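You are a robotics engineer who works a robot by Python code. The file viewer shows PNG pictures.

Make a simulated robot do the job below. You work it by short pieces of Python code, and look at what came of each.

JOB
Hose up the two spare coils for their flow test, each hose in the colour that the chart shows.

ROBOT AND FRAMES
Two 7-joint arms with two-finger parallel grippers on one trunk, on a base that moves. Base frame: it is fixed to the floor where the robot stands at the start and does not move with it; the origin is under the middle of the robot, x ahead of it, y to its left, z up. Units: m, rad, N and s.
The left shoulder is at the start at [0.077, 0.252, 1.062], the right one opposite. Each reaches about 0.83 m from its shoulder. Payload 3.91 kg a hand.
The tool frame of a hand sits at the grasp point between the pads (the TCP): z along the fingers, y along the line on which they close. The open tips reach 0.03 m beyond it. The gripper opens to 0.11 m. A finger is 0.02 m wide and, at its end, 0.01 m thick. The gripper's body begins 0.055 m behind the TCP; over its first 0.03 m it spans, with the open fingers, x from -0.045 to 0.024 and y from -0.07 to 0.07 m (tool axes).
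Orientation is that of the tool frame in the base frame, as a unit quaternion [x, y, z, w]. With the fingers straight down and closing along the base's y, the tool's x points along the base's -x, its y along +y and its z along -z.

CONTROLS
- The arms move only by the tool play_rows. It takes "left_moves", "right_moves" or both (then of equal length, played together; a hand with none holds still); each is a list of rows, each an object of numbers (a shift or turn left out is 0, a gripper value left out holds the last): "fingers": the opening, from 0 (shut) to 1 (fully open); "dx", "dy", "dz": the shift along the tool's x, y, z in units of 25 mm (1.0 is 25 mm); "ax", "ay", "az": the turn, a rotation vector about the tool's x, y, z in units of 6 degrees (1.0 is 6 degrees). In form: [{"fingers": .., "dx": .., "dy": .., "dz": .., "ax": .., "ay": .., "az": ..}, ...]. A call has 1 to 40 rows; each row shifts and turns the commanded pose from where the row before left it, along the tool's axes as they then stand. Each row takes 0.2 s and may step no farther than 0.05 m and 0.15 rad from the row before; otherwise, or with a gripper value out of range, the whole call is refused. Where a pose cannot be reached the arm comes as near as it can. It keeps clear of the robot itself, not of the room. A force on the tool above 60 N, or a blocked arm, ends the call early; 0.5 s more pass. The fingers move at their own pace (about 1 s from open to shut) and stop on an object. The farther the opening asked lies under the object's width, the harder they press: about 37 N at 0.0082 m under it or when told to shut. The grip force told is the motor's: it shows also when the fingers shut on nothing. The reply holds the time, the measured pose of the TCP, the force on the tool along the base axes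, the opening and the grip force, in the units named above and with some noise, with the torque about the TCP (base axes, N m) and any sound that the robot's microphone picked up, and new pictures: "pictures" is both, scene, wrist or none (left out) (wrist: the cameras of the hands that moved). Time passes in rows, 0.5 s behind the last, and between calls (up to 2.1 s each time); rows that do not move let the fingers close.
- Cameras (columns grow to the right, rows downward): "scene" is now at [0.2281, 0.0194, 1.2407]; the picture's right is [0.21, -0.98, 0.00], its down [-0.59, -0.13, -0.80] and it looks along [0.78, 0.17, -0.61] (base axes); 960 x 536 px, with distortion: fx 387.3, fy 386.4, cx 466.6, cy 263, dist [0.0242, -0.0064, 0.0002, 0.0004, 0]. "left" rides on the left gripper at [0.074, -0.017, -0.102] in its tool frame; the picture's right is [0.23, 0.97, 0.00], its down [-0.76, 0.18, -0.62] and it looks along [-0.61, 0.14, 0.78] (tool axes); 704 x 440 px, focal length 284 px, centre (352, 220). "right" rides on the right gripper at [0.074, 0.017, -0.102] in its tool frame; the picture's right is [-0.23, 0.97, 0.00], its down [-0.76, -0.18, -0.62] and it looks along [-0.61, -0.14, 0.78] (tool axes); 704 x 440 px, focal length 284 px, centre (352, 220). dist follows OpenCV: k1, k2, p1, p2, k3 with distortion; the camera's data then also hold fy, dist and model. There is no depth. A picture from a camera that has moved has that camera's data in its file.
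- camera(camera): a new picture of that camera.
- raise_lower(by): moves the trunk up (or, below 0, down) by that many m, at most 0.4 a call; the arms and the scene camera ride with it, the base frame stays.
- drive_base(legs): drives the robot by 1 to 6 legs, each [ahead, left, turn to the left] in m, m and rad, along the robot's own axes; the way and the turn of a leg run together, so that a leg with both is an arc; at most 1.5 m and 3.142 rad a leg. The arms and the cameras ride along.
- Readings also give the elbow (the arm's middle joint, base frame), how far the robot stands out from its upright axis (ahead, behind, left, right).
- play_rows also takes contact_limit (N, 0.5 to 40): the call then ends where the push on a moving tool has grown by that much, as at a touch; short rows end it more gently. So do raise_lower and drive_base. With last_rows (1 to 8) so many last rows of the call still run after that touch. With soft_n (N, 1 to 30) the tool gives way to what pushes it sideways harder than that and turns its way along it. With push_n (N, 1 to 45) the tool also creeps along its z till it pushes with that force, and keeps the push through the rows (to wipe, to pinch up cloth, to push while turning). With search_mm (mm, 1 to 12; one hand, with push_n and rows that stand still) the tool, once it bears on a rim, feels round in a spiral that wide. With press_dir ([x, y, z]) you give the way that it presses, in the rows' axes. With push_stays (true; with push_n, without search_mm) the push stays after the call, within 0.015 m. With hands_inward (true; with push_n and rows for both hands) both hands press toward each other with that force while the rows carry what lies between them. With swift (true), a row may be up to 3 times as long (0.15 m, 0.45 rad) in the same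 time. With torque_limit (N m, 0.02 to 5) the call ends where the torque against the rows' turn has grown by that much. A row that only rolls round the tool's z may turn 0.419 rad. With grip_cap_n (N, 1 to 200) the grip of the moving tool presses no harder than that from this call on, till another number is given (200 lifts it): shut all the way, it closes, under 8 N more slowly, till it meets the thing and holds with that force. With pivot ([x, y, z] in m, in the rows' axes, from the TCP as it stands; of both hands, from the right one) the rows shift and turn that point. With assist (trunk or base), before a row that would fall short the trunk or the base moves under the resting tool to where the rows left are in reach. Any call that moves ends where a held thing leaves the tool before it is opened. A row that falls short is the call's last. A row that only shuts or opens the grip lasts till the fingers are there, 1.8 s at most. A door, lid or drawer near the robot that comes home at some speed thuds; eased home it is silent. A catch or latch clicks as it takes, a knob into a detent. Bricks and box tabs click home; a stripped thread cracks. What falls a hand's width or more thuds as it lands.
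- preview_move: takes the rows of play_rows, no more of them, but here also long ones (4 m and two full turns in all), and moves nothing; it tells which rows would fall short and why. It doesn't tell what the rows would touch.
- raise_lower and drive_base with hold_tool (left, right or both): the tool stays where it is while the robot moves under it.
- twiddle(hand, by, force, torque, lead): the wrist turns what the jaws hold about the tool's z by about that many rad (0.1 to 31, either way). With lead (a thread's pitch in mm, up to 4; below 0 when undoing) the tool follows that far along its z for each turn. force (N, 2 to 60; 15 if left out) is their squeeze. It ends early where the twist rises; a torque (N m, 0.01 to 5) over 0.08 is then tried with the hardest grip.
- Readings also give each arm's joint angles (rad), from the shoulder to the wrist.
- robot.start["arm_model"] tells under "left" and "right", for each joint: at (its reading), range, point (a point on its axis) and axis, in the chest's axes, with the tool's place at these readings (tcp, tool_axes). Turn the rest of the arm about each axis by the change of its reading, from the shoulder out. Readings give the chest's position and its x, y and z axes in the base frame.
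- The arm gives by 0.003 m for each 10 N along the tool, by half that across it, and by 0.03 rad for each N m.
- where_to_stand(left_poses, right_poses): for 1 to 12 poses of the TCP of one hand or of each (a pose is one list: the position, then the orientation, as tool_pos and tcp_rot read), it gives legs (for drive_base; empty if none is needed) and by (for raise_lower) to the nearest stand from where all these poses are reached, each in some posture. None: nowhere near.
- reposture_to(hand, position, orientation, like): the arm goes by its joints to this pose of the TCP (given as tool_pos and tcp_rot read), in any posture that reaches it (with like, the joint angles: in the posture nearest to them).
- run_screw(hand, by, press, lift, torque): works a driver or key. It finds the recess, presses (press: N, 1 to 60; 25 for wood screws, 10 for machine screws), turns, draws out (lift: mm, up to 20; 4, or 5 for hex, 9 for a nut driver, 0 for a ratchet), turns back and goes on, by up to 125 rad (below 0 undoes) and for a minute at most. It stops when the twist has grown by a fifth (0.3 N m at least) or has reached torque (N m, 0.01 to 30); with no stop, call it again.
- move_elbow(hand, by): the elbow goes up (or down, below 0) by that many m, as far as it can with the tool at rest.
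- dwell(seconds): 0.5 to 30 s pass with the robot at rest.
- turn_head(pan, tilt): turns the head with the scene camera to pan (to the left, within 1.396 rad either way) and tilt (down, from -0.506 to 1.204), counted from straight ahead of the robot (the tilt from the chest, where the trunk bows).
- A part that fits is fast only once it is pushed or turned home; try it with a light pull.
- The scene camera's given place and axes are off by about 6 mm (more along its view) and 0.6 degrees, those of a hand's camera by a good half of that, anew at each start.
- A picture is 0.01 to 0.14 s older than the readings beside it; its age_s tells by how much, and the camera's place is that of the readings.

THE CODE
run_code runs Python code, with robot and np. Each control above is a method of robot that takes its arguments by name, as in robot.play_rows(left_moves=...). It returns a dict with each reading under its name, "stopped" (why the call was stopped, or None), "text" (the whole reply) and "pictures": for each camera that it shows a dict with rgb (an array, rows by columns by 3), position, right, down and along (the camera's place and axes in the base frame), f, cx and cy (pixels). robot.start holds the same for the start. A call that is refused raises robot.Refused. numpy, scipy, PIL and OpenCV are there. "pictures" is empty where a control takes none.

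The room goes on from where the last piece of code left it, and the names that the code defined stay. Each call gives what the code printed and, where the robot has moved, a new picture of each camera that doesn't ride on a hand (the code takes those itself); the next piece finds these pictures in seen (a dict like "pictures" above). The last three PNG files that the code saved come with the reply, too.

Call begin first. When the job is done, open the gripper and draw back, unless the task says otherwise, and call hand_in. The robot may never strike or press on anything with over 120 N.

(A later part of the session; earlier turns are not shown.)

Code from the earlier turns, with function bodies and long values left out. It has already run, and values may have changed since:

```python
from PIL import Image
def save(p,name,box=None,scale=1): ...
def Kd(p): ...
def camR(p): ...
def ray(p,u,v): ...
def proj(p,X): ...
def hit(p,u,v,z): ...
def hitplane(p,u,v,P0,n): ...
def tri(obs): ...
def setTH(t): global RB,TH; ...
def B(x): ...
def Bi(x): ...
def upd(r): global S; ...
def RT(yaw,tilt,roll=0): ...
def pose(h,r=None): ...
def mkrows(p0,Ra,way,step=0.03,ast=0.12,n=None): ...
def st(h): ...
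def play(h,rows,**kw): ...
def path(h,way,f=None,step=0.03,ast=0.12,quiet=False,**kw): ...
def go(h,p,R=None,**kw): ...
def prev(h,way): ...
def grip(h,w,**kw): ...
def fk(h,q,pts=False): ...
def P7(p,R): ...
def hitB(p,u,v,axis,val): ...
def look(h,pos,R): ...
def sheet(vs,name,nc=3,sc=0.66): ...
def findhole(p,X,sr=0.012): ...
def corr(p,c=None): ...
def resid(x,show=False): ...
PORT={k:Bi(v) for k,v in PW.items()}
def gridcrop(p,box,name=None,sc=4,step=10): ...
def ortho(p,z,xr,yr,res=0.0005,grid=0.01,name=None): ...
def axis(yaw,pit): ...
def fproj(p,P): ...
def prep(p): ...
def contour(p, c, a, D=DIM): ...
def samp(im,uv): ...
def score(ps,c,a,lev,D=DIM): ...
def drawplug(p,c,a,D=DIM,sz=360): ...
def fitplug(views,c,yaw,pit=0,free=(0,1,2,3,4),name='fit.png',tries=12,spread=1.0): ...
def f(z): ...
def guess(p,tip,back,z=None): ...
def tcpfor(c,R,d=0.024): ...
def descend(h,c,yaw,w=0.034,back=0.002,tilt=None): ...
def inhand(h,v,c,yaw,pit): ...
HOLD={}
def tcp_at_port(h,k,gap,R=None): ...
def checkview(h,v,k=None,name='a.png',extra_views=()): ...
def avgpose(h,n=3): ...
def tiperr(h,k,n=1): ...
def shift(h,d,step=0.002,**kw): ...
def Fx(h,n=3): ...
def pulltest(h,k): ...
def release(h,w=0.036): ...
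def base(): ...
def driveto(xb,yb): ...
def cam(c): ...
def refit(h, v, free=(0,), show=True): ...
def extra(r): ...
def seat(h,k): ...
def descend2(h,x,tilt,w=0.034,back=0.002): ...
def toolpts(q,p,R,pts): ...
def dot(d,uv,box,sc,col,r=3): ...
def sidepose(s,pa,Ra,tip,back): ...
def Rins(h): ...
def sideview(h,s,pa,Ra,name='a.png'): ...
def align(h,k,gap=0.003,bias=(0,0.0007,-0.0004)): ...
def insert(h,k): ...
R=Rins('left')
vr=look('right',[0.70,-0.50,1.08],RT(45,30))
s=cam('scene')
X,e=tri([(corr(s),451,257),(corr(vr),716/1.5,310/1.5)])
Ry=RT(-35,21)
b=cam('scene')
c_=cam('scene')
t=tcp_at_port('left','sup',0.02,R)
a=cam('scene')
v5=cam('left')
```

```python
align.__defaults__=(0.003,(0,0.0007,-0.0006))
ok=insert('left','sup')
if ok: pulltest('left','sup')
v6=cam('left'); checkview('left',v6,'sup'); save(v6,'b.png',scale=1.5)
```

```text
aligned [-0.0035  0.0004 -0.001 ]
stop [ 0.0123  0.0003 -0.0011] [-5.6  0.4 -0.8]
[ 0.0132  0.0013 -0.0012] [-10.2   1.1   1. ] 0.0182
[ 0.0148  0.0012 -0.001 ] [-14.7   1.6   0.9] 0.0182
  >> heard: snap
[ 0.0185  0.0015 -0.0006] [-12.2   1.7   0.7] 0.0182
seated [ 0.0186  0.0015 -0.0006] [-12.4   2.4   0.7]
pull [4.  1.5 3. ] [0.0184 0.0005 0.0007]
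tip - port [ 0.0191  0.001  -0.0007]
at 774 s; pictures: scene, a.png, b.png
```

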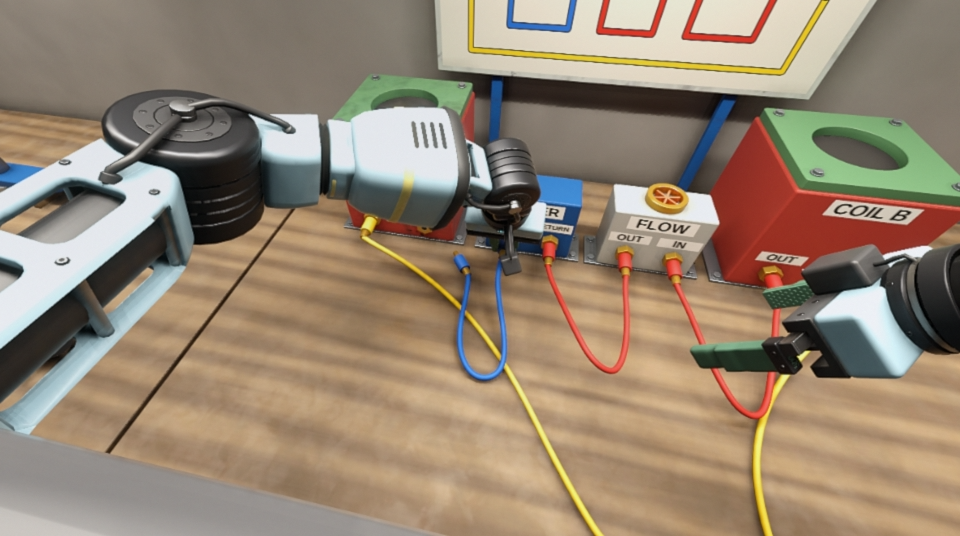

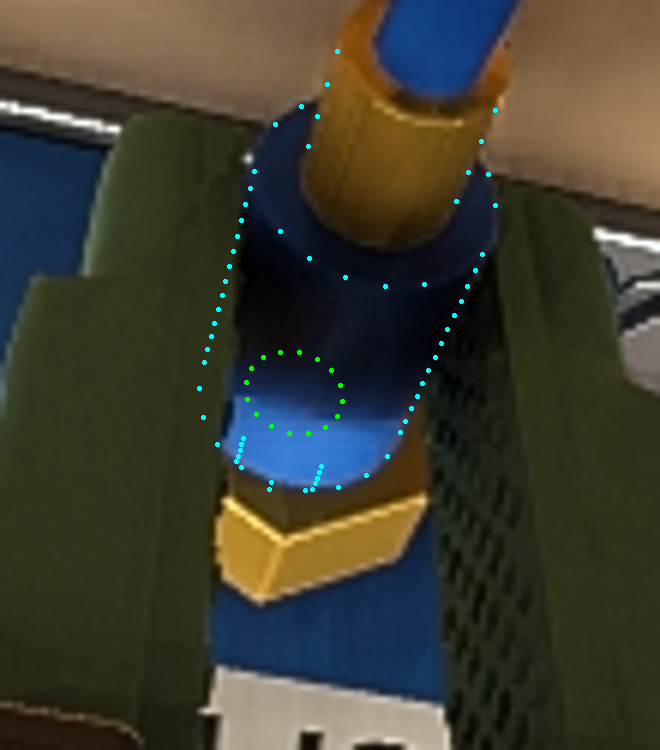

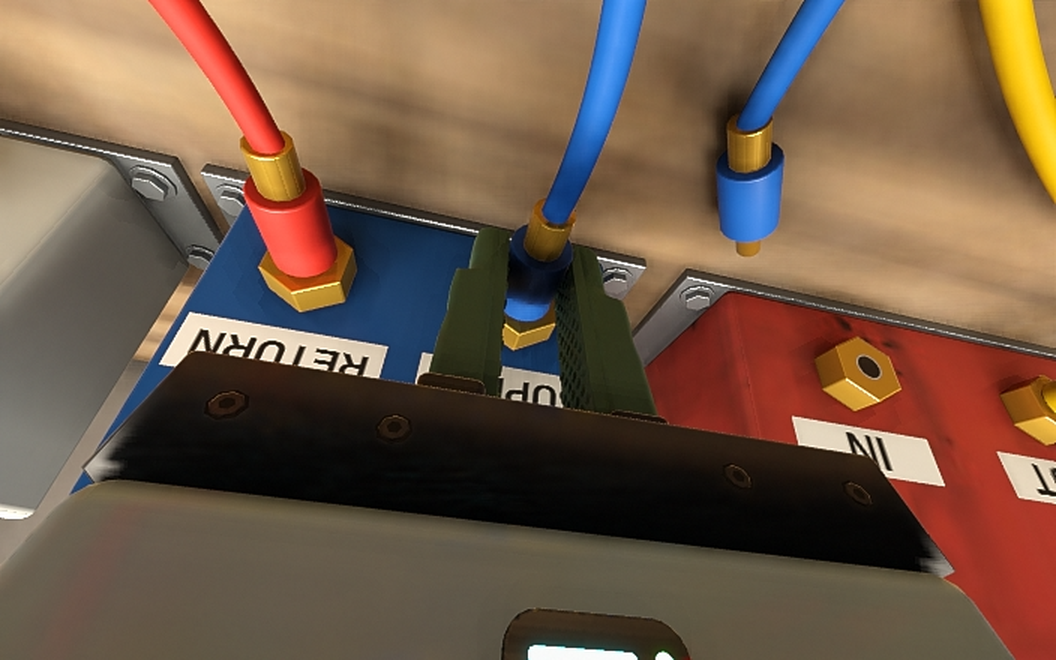

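```python
s=cam('scene')
release('left')
c,yaw=guess(s,(456,252),(467,273),0.872); x=fitplug([s,v6],c,yaw,free=(0,1,3),name='c.png',tries=4)
R=RT(x[3],25)
W=[(tcpfor(x[:3],R)+[-0.008,0,0.075],R)]
prev('left',W); path('left',W,f=0.04,step=0.015); play('left',[{}]*2)
v1=cam('left'); save(v1,'a.png',scale=1.5)
x=fitplug([v1,s,v6],x[:3],x[3],0,name='b.png',tries=6)
```

```text
left p [ 0.9088 -0.2405  0.9276] yaw -0.4 tilt 21.1 roll -0.2 F [-0.1  0.2 -0.3] w 0.0355 0.0 q [1.794, 0.175, -1.876, 1.244, -1.876, 1.096, -1.941] stop None
left p [ 0.8687 -0.2406  1.0366] yaw -0.3 tilt 21.1 roll -0.2 F [0.6 0.6 0.2] w 0.0355 0.1 q [1.993, 0.267, -1.81, 1.511, -1.77, 1.264, -1.847] stop None
plug c [ 0.894  -0.1706  0.872 ] yaw 35.2 pitch 0.0 score [5.2, 5.2, 5.2, 5.2]
every row is in reach
left p [ 0.8772 -0.1758  0.9687] yaw 35.2 tilt 24.9 roll -0.0 F [ 0.6  0.4 -0.2] w 0.0401 0.0 q [1.901, 0.272, -1.911, 1.461, -1.911, 1.37, -1.25] stop None
plug c [ 0.8939 -0.1713  0.8726] yaw 35.0 pitch -0.4 score [5.13, 5.12, 5.12, 5.12]
at 780 s; pictures: scene, c.png, a.png, b.png
```

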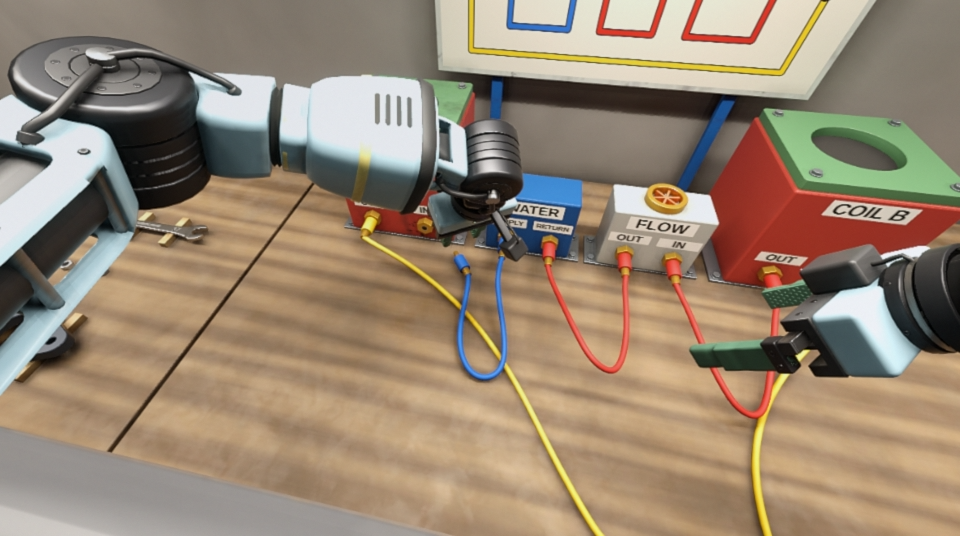

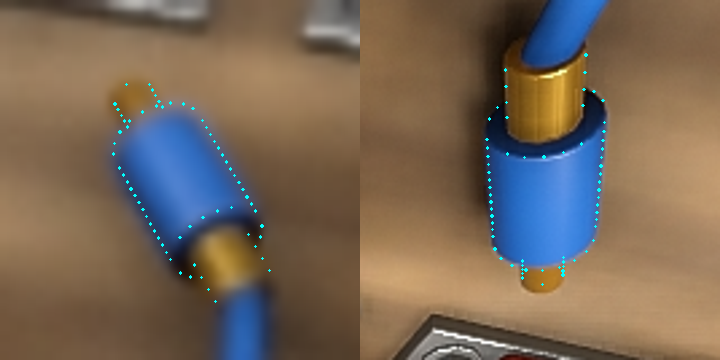

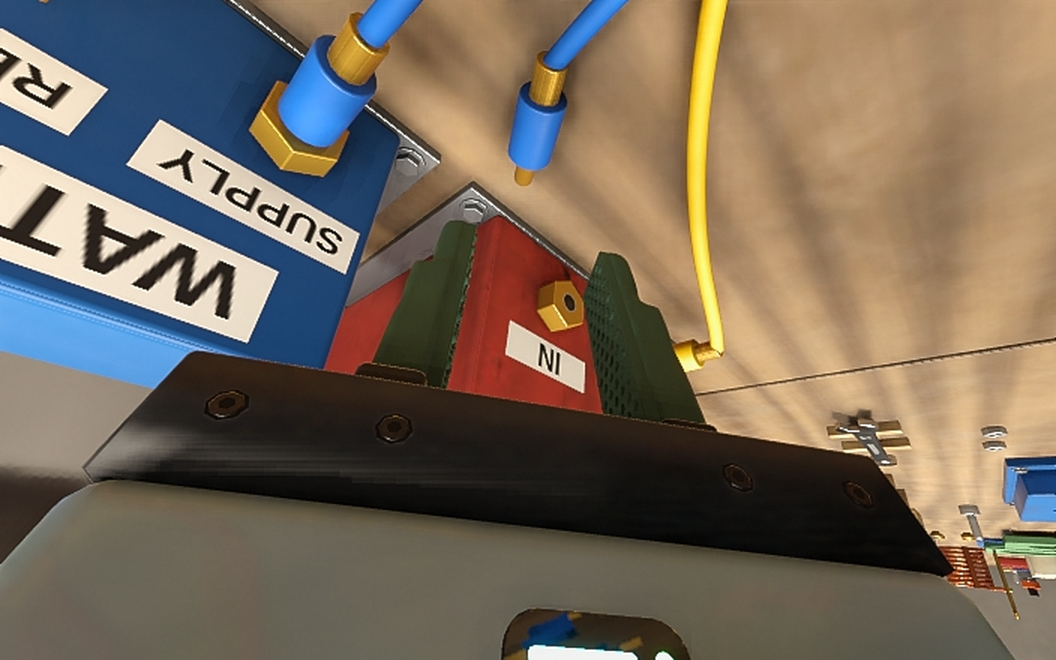

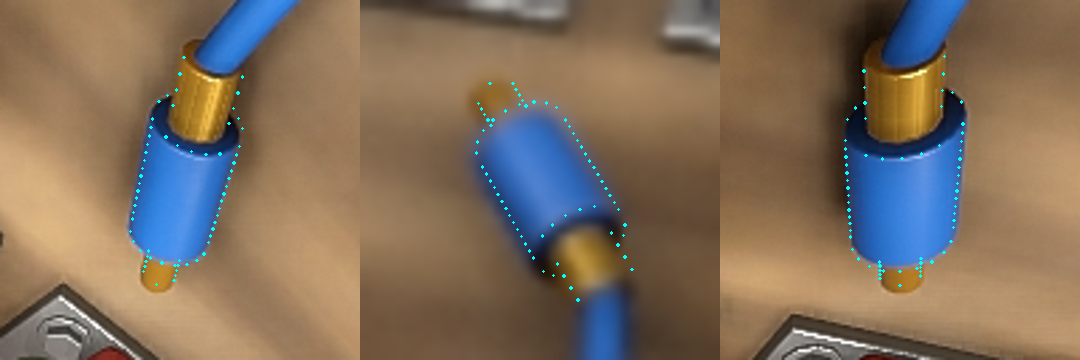

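```python
x[2]=0.8705; x[4]=0; x[3]=27
v2=descend2('left',x,22,w=0.033,back=0.002)
grip('left',0); v3=cam('left')
HOLD['left']=inhand('left',v3,x[:3],x[3],0); print(HOLD)
p,R=pose('left'); R1=Rins('left'); t=tcp_at_port('left','ai',0.02,R1)
path('left',[(p+[-0.015,0.01,0.035],RT(15,22)),(t,R1)],step=0.006,ast=0.05); play('left',[{}]*2)
v5=cam('left')
H=refit('left',v5,(0,3)); print(H)
checkview('left',v5,'ai',extra_views=[v3])
```

```text
>> stopped in row 15 (left hand): the force on the tool changed by as much as was asked; the commanded pose now lies on the row's line, as far along as the tool got
touch z 0.8922 expected 0.8920615815711628
left p [ 0.8846 -0.1775  0.8933] yaw 27.0 tilt 22.5 roll 0.0 F [-0.7  0.4  0.6] w 0.0335 0.1 q [1.768, 0.255, -1.951, 1.356, -1.979, 1.203, -1.398] stop None
left p [ 0.8847 -0.1774  0.8933] yaw 27.0 tilt 22.4 roll 0.1 F [0.3 0.1 0.5] w 0.0187 37.2 q [1.768, 0.255, -1.951, 1.356, -1.979, 1.203, -1.398] stop None
{'left': (array([-0.0015,  0.    ,  0.0234]), array([-0.9241,  0.    ,  0.3822]))}
left p [ 0.8701 -0.0925  0.9255] yaw 0.1 tilt 22.7 roll -0.2 F [-0.5 -1.  -0.8] w 0.0187 37.2 q [1.868, 0.602, -1.981, 1.656, -1.99, 1.007, -1.899] stop None
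refit [1.8232 0.1676] -4.175356864929199
(array([-0.0032,  0.0002,  0.0241]), array([-0.9241,  0.    ,  0.3822]))
tip - port [-0.0204  0.0006 -0.001 ]
at 791 s; pictures: scene, a.png
```

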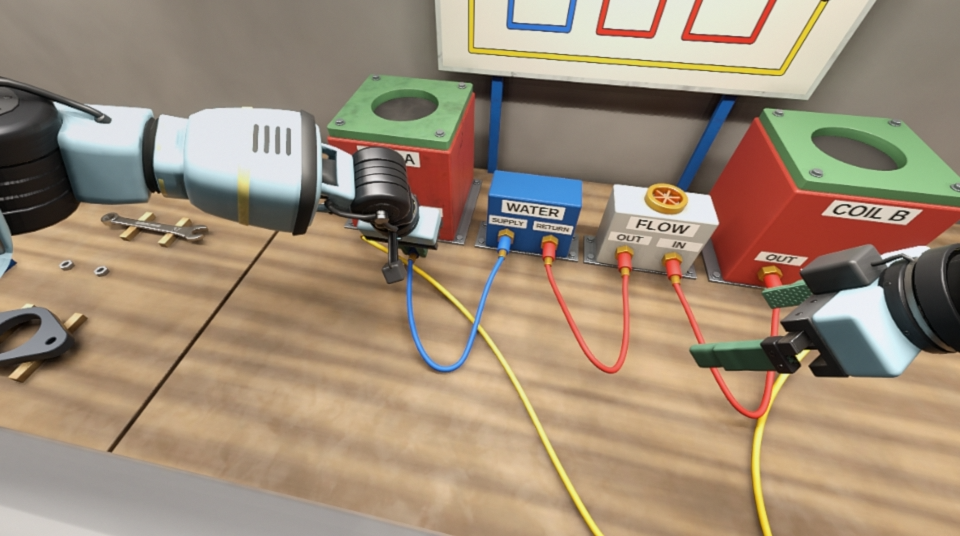

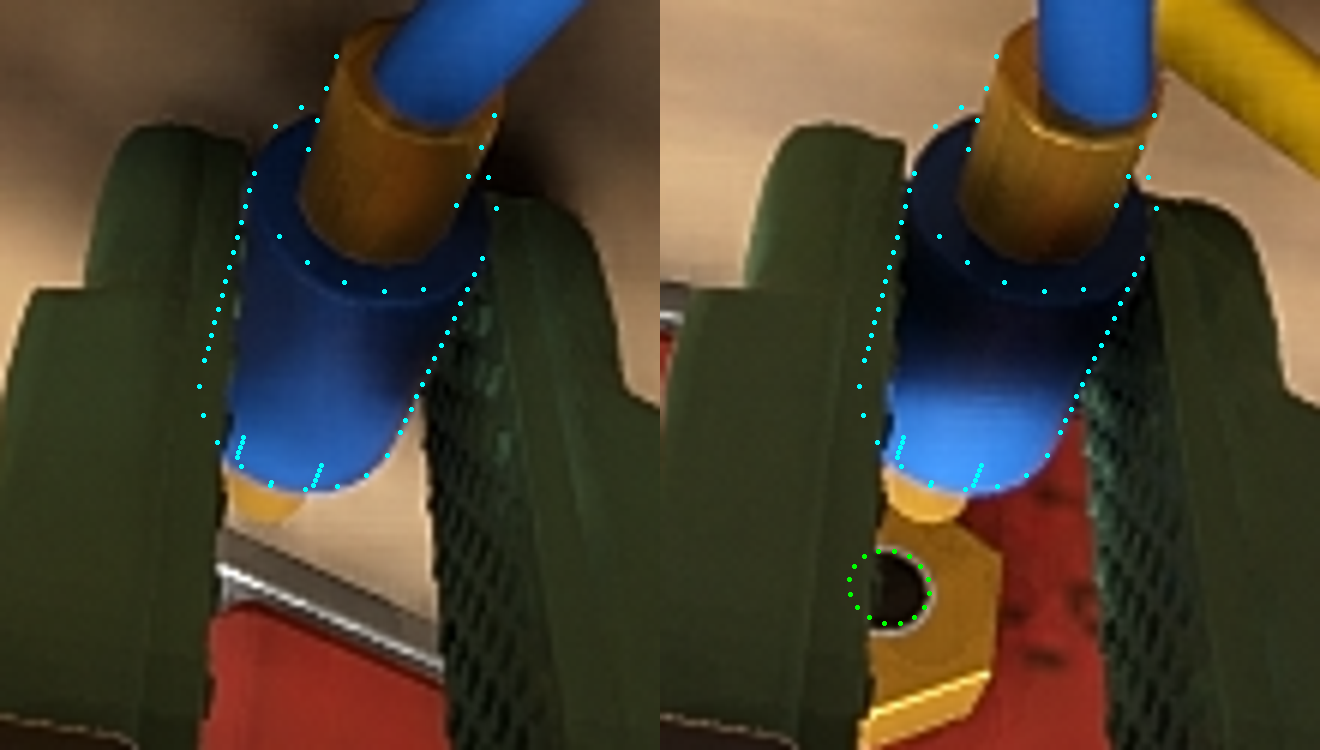

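```python
HOLD['left']=H
align.__defaults__=(0.003,(0,0.0006,-0.0006))
ok=insert('left','ai')
if ok: pulltest('left','ai')
v6=cam('left'); checkview('left',v6,'ai')
```

```text
aligned [-0.0025 -0.0001  0.0008]
  >> stopped in row 15 (left hand): the force on the tool changed by as much as was asked; the commanded pose now lies on the row's line, as far along as the tool got
stop [0.0069 0.0004 0.0009] [-0.4  3.4  3. ]
  >> stopped in row 8 (left hand): the force on the tool changed by as much as was asked; the commanded pose now lies on the row's line, as far along as the tool got
stop [0.0115 0.0015 0.0002] [-2.6 -0.2  2.8]
[0.0115 0.0017 0.0001] [-7.3  2.2  3.2] 0.0187
[0.0123 0.0008 0.0018] [-10.4   1.2   4.1] 0.0187
[ 0.013  -0.0005  0.0002] [-15.3   3.6   4.4] 0.0187
  >> heard: snap
[0.0183 0.0008 0.0016] [-16.4   3.2   4.7] 0.0187
seated [0.0183 0.0007 0.0015] [-15.9   3.6   4.8]
pull [5.8 1.7 1.6] [0.0158 0.0006 0.0002]
tip - port [ 0.0174 -0.     -0.0005]
at 816 s; pictures: scene, a.png
```

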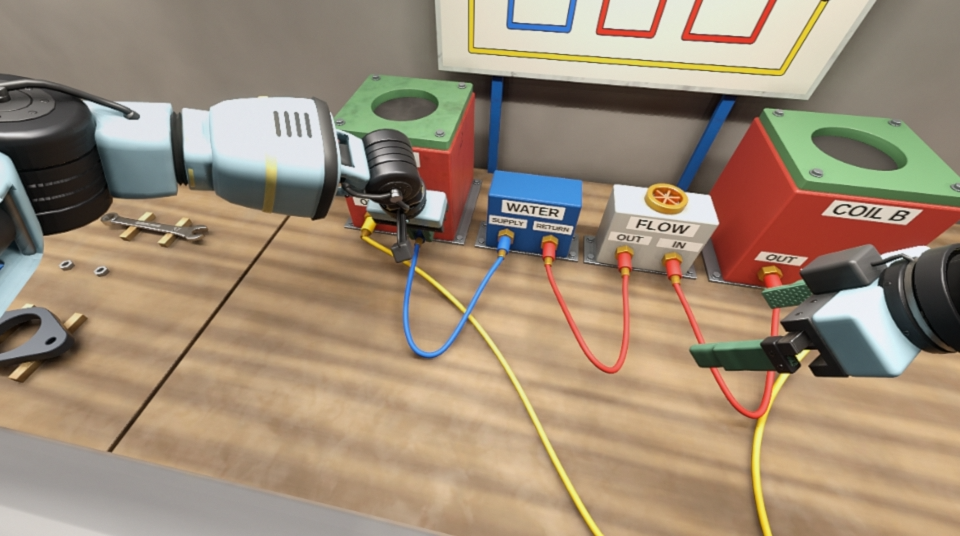

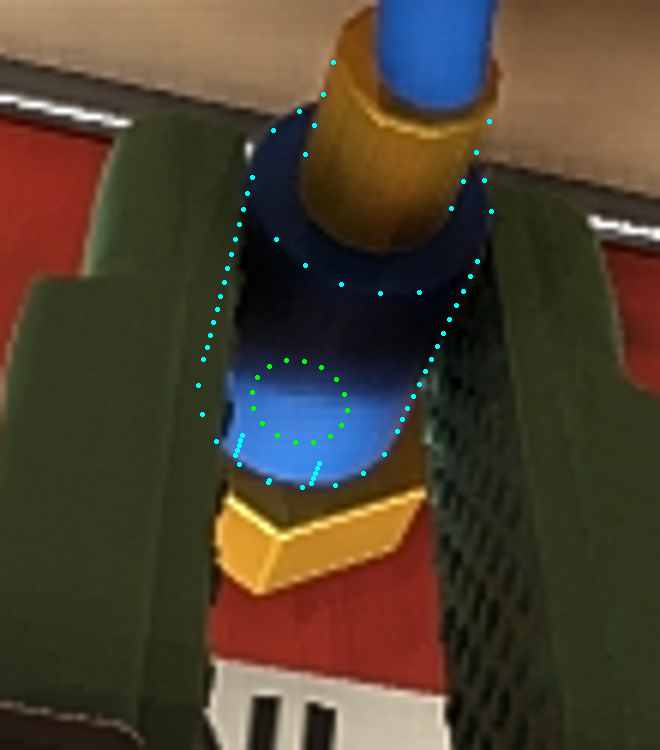

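```python
release('left')
go('left',[0.70,0.05,1.15],RT(0,10),quiet=True)
go('right',[0.68,-0.66,1.15],RT(0,10),quiet=True)
driveto(0.16,-0.38)
r=upd(robot.turn_head(pan=0,tilt=0.85))
s=cam('scene'); ortho(s,0.866,(0.40,1.0),(-0.9,0.15),0.001,0.05,'b.png');
```

```text
left p [ 0.906  -0.0937  0.9253] yaw -0.0 tilt 22.8 roll -0.0 F [-0.7  1.1 -0.1] w 0.0364 0.1 q [1.845, 0.539, -1.951, 1.489, -1.92, 0.984, -2.023] stop None
left p [ 0.8658 -0.0938  1.0369] yaw -0.0 tilt 22.9 roll -0.1 F [ 0.7 -0.1 -0.3] w 0.0364 0.2 q [2.04, 0.658, -1.873, 1.749, -1.815, 1.187, -1.983] stop None
base [ 0.1606 -0.3783  0.004 ] None
at 827 s; pictures: scene, b.png
```

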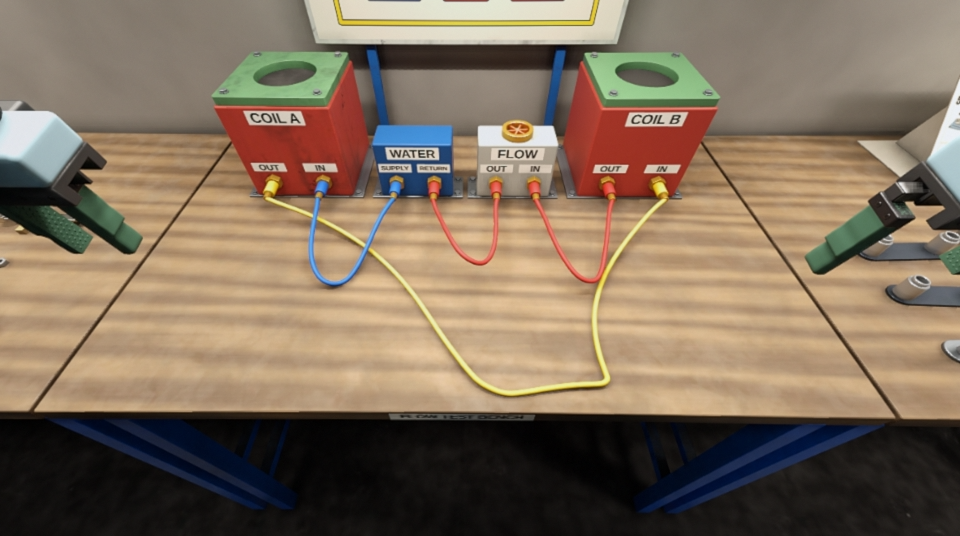

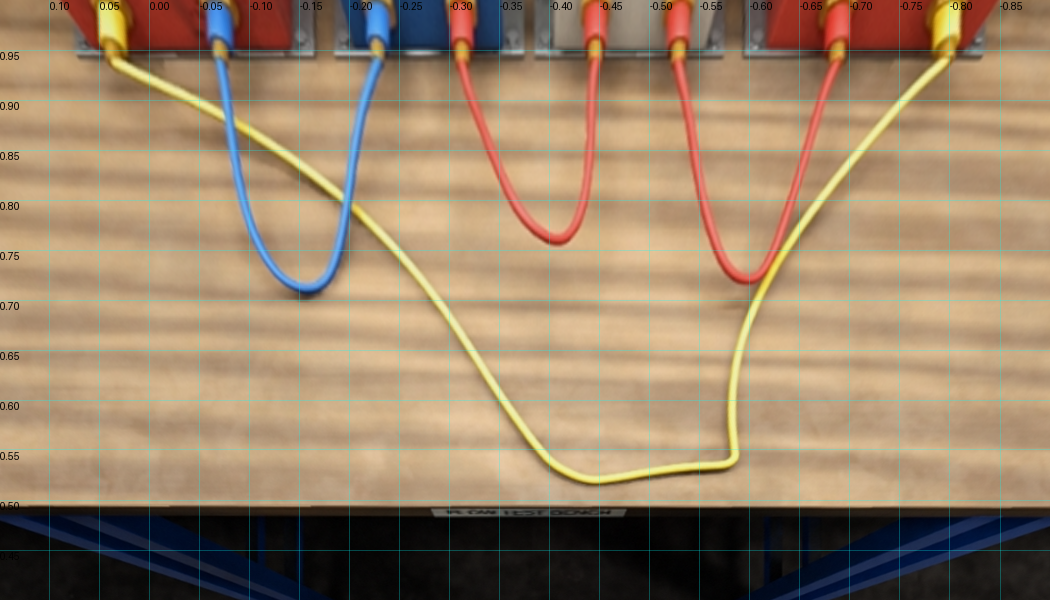

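```python
R=RT(-43,3)
W=[([0.541,-0.582,0.975],R)]
prev('right',W); path('right',W,f=0.045,step=0.02); play('right',[{}]*2)
v=cam('right'); save(v,'a.png',scale=1.5)
sheet([ortho(q,0.8645,(0.47,0.63),(-0.66,-0.50),0.0003,0.01) for q in(v,s)],'b.png',2,1)
```

```text
every row is in reach
right p [ 0.5413 -0.5789  0.9735] yaw -43.3 tilt 2.9 roll -0.2 F [-0.3 -0.4 -0.2] w 0.0449 0.0 q [1.632, 0.857, -1.536, 2.169, -1.794, 1.574, -1.068] stop None
at 831 s; pictures: scene, a.png, b.png
```

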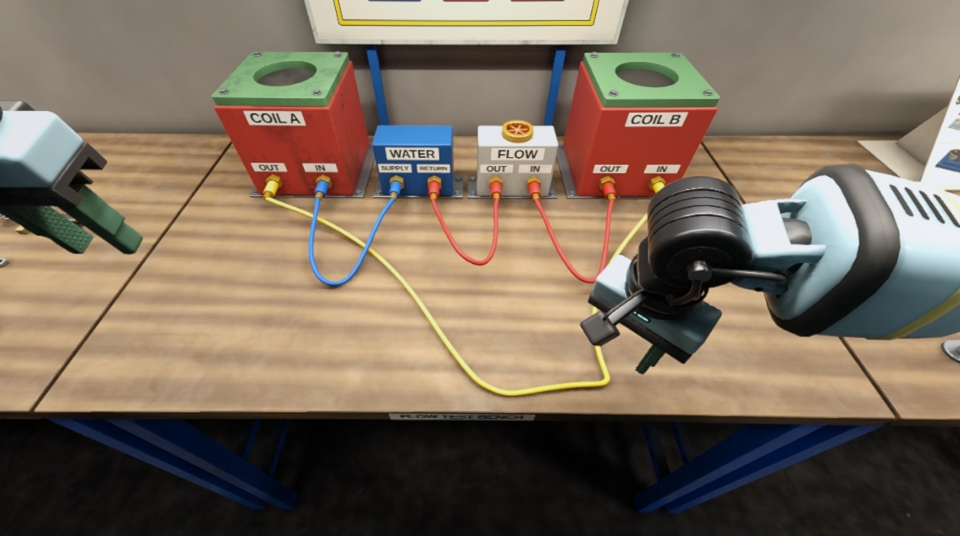

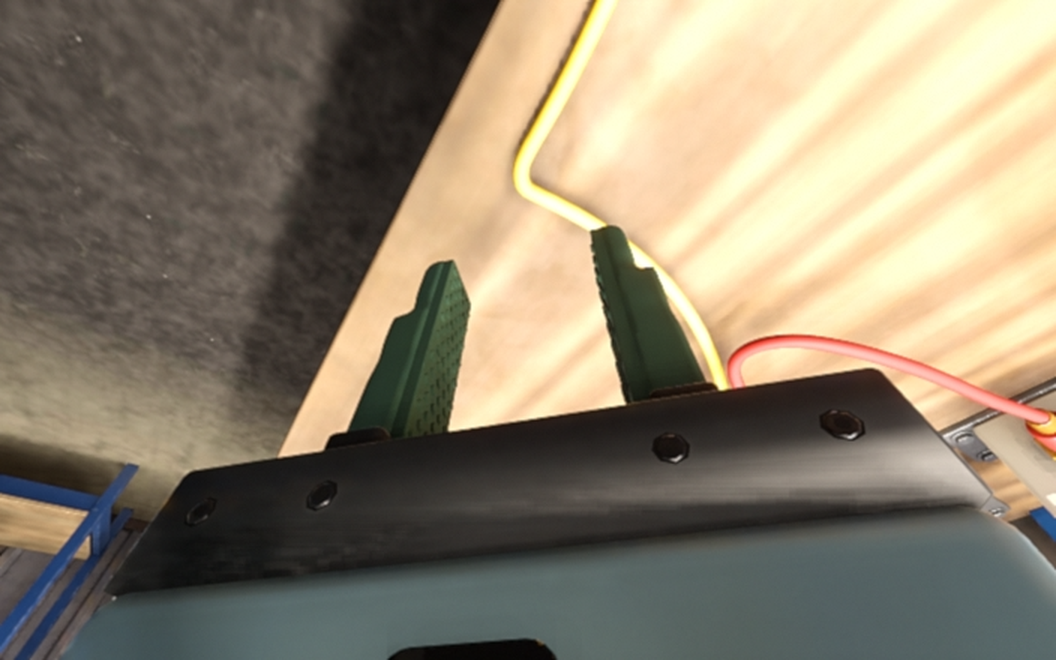

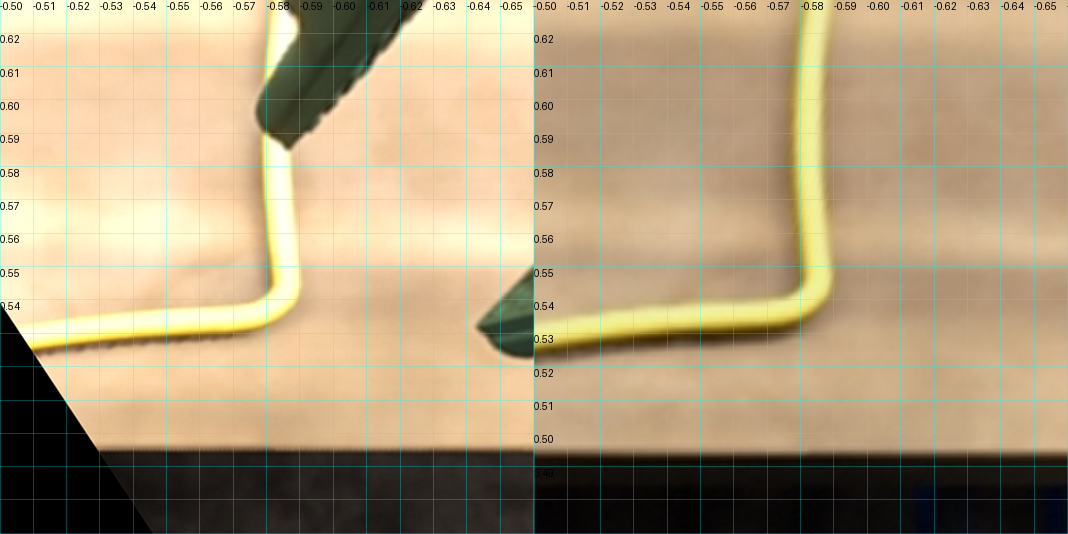

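```python
R=RT(-42,0); c=np.array([0.538,-0.583,0])+0.003*axis(48,0)
go('right',[c[0],c[1],0.91],R,f=0.038,step=0.012,quiet=True); play('right',[{}]*2)
go('right',[c[0],c[1],0.887],R,step=0.002,contact_limit=3)
shift('right',[0,0,0.0005])
a=cam('right')
play('right',[dict(fingers=w/0.11) for w in np.linspace(0.034,0,10)]+[{}]*5); st('right')
b=cam('right'); sb=cam('scene')
play('right',[dict(fingers=w/0.11) for w in np.linspace(0.006,0.04,8)]+[{}]*2)
go('right',[c[0],c[1],0.98],R,step=0.015,quiet=True)
d_=cam('right'); sheet([a,b,d_],'a.png',2,1); save(sb,'b.png')
```

```text
>> stopped in row 12 (right hand): the force on the tool changed by as much as was asked; the commanded pose now lies on the row's line, as far along as the tool got
right p [ 0.5394 -0.5797  0.891 ] yaw -41.8 tilt -0.1 roll -0.1 F [ 1.  -0.5  0.1] w 0.0376 0.0 q [1.492, 0.845, -1.628, 2.061, -1.922, 1.405, -1.155] stop stopped in row 12 (right hand): the force on the tool changed by as much as was asked; the commanded pose now lies on the row's line, as far along as the tool got
right p [ 0.5419 -0.581   0.8917] yaw -41.7 tilt -0.2 roll -0.1 F [-0.5  0.7  0.2] w 0.0122 30.5 q [1.494, 0.846, -1.627, 2.063, -1.92, 1.407, -1.155] stop None
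at 844 s; pictures: scene, a.png, b.png
```

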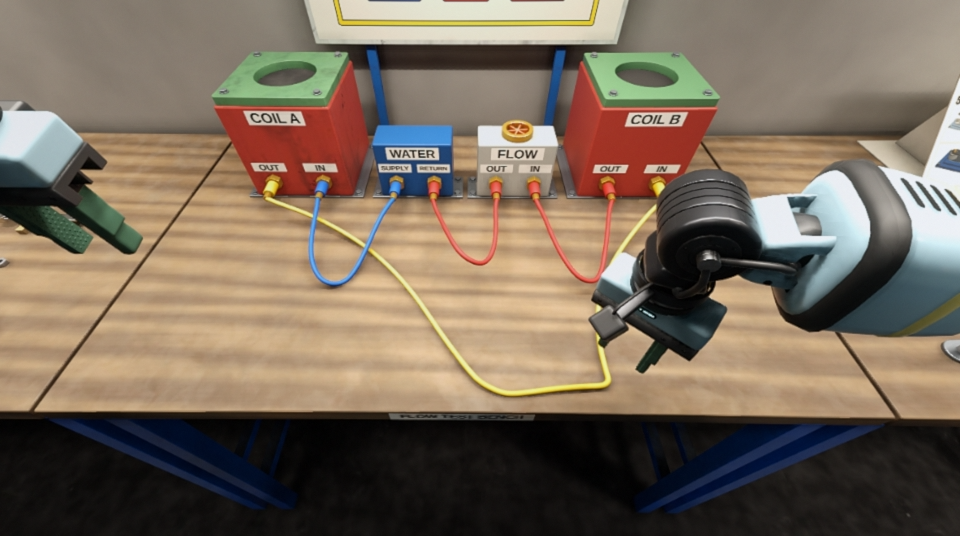

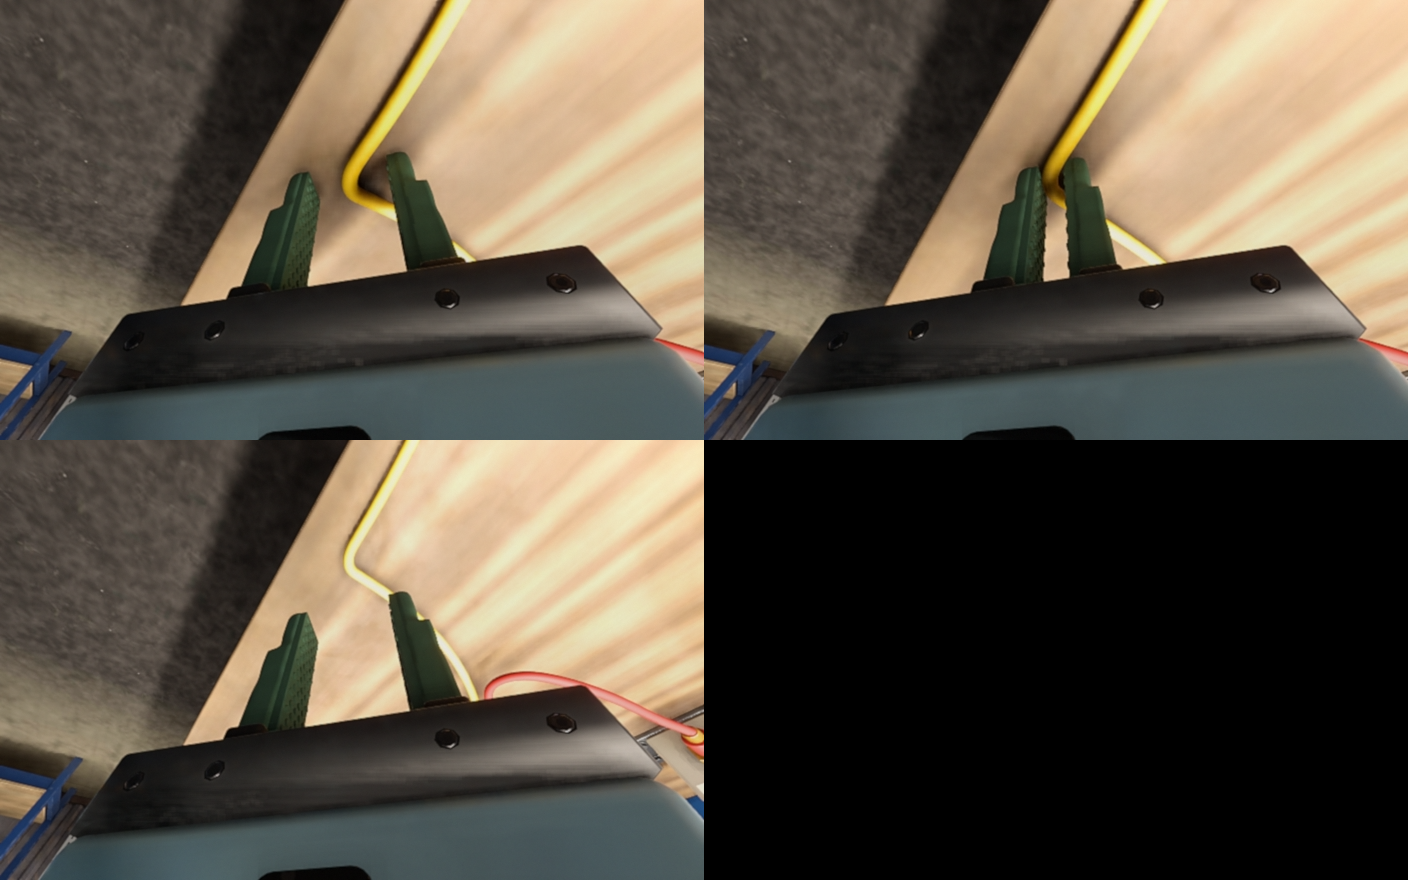

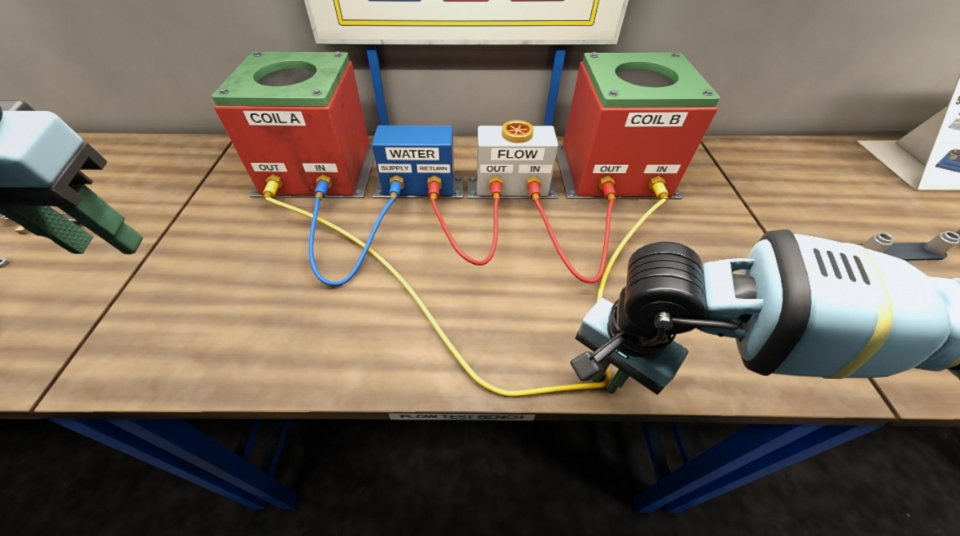

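```python
R=RT(2,0)
v=look('right',[0.558,-0.585,0.96],R)
ortho(v,0.8645,(0.49,0.65),(-0.66,-0.50),0.0003,0.01,'b.png');
```

```text
at 847 s; pictures: scene, b.png
```

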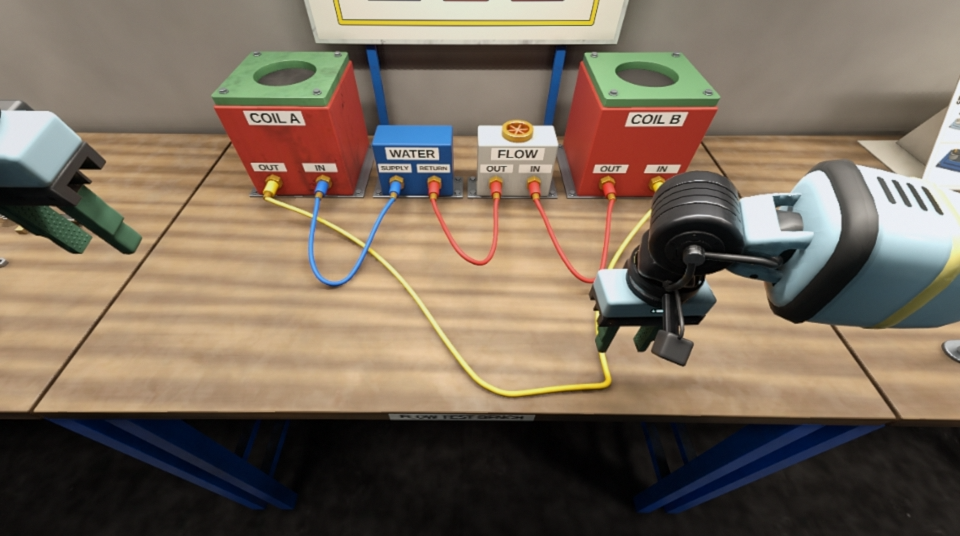

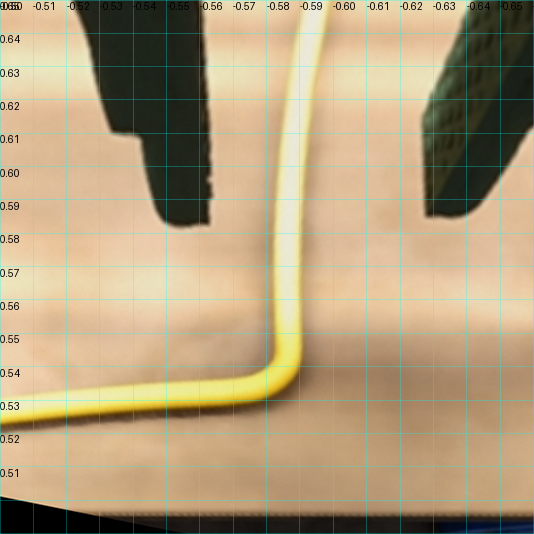

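```python
R=RT(0,0); c=[0.555,-0.5865]
go('right',[c[0],c[1],0.91],R,f=0.024,step=0.012,quiet=True); play('right',[{}]*2)
go('right',[c[0],c[1],0.887],R,step=0.002,contact_limit=3,quiet=True)
shift('right',[0,0,0.0005]); grip('right',0)
W=[([0.60,-0.635,0.894],RT(-45,0)),([0.655,-0.675,0.894],RT(-90,0))]
prev('right',W); path('right',W,step=0.006,ast=0.06,contact_limit=4)
print(Fx('right'))
save(cam('right'),'a.png')
```

```text
>> stopped in row 12 (right hand): the force on the tool changed by as much as was asked; the commanded pose now lies on the row's line, as far along as the tool got
right p [ 0.5559 -0.5869  0.8884] yaw 0.0 tilt -0.1 roll 0.5 F [ 0.7 -0.1 -0.5] w 0.0071 37.9 q [1.517, 0.845, -1.637, 2.012, -1.899, 1.382, -1.932] stop None
every row is in reach
right p [ 0.6549 -0.6749  0.897 ] yaw -89.8 tilt 0.3 roll 0.0 F [-1.1  0.5 -0.7] w 0.0071 37.4 q [1.478, 0.864, -1.468, 1.623, -1.817, 1.412, -0.805] stop None
[-1.1915  0.5571  0.6   ]
at 859 s; pictures: scene, a.png
```

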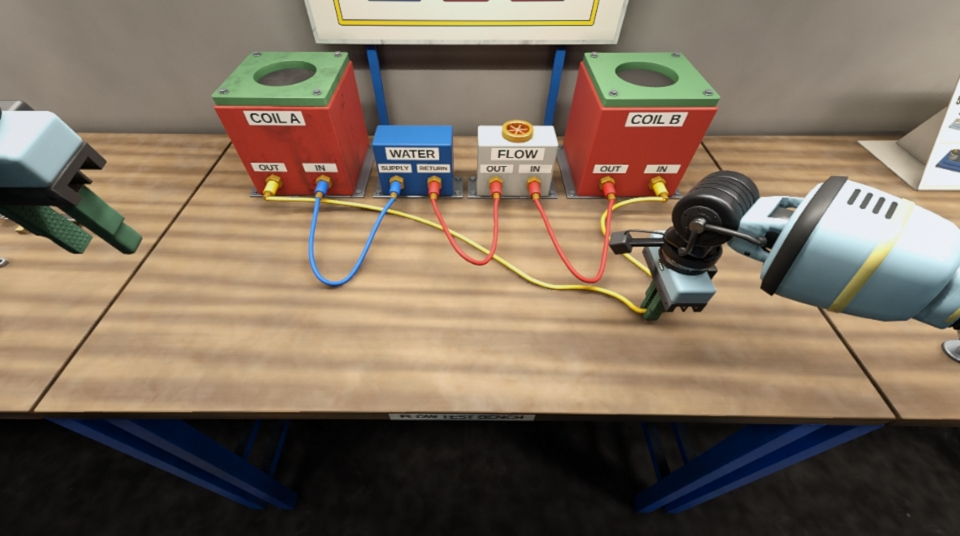

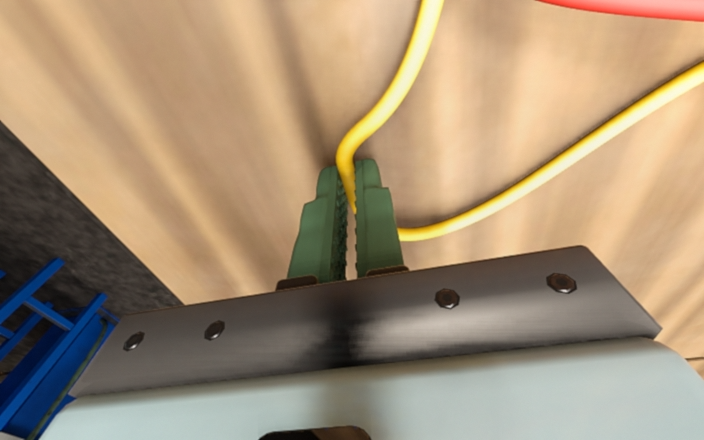

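```python
W=[([0.60,-0.635,0.894],RT(-45,0)),([0.565,-0.60,0.893],RT(-5,0))]
path('right',W,step=0.006,ast=0.06,contact_limit=4)
play('right',[dict(fingers=w/0.11) for w in np.linspace(0.008,0.05,8)]+[{}]*2)
go('right',[0.565,-0.60,0.99],step=0.015,quiet=True)
go('right',[0.53,-0.70,1.15],RT(0,10),quiet=True)
s=cam('scene'); ortho(s,0.866,(0.40,1.0),(-0.9,0.15),0.001,0.05,'b.png');
```

```text
right p [ 0.5645 -0.5981  0.8928] yaw -5.3 tilt 0.3 roll 0.1 F [ 1.3 -0.6  0.5] w 0.0071 36.8 q [1.504, 0.866, -1.611, 1.99, -1.897, 1.391, -1.887] stop None
at 872 s; pictures: scene, b.png
```

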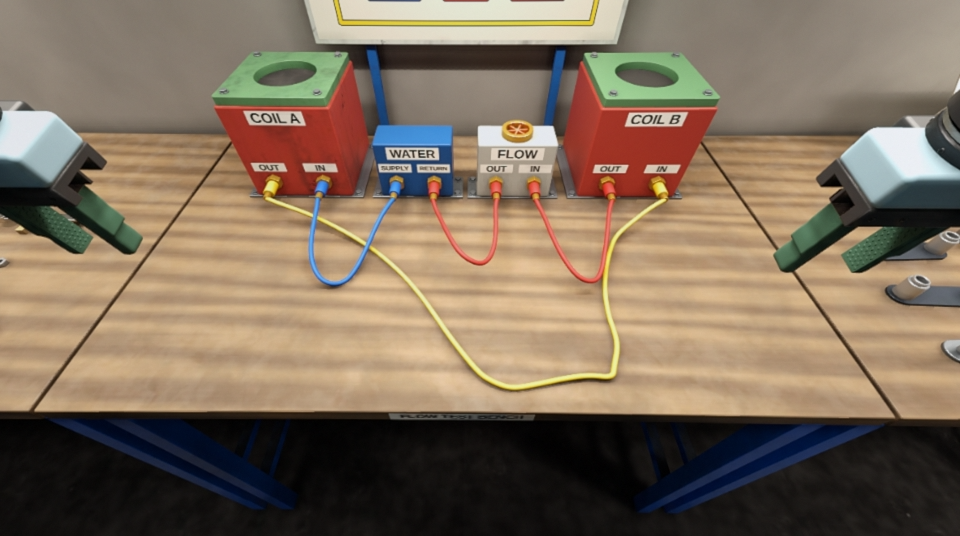

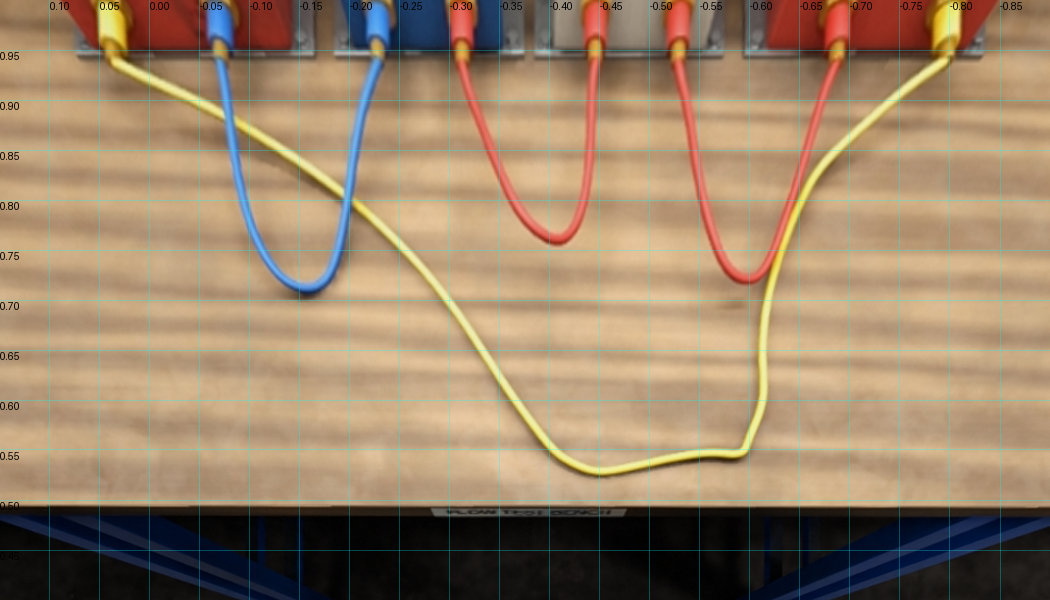

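```python
driveto(0.305,-0.40)
VF={}
for y in(-0.04,-0.27):
    go('left',[0.80,y,1.06],RT(0,8),f=0.11,quiet=True); VF[y]=look('left',[0.86,y,1.0],RT(0,8))
go('left',[0.80,-0.27,1.08],RT(0,8),quiet=True); go('left',[0.68,0.0,1.15],RT(0,10),quiet=True)
for y in(-0.48,-0.71):
    go('right',[0.80,y,1.06],RT(0,8),f=0.11,quiet=True); VF[y]=look('right',[0.86,y,1.0],RT(0,8))
go('right',[0.80,-0.71,1.08],RT(0,8),quiet=True); go('right',[0.68,-0.78,1.15],RT(0,10),quiet=True)
ims=[]
for k,y in dict(ao=-0.04,ai=-0.04,sup=-0.27,ret=-0.27,fo=-0.48,fi=-0.48,bo=-0.71,bi=-0.71).items():
    print(k,end=' '); x=fitplug([VF[y]],PORT[k]-[0.015,0,0],0,0,free=(0,1),name='t.png',tries=4,spread=0.6)
    ims.append(Image.open('t.png').copy().rotate(180))
sheet(ims,'a.png',4,1)
sheet([Image.fromarray(np.array(v['rgb']).astype(np.uint8)).rotate(180) for v in VF.values()],'b.png',2,1)
```

```text
base [ 0.3052 -0.4024  0.004 ] None
ao plug c [0.9192 0.0053 0.9057] yaw 0.0 pitch 0.0 score [5.59, 5.59, 5.59, 5.59]
ai plug c [ 0.9196 -0.0947  0.9058] yaw 0.0 pitch 0.0 score [5.71, 5.71, 5.71, 5.71]
sup plug c [ 0.919  -0.2404  0.9062] yaw 0.0 pitch 0.0 score [5.65, 5.65, 5.65, 5.65]
ret plug c [ 0.9178 -0.3176  0.906 ] yaw 0.0 pitch 0.0 score [5.37, 5.37, 5.37, 5.37]
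fo plug c [ 0.9179 -0.4396  0.9058] yaw 0.0 pitch 0.0 score [4.79, 4.79, 4.79, 4.79]
fi plug c [ 0.9174 -0.5166  0.906 ] yaw 0.0 pitch 0.0 score [4.8, 4.8, 4.8, 4.8]
bo plug c [ 0.9154 -0.663   0.906 ] yaw 0.0 pitch 0.0 score [4.58, 4.58, 4.58, 4.58]
bi plug c [ 0.9172 -0.7638  0.9054] yaw 0.0 pitch 0.0 score [4.97, 4.97, 4.97, 4.97]
at 896 s; pictures: scene, t.png, a.png, b.png
```

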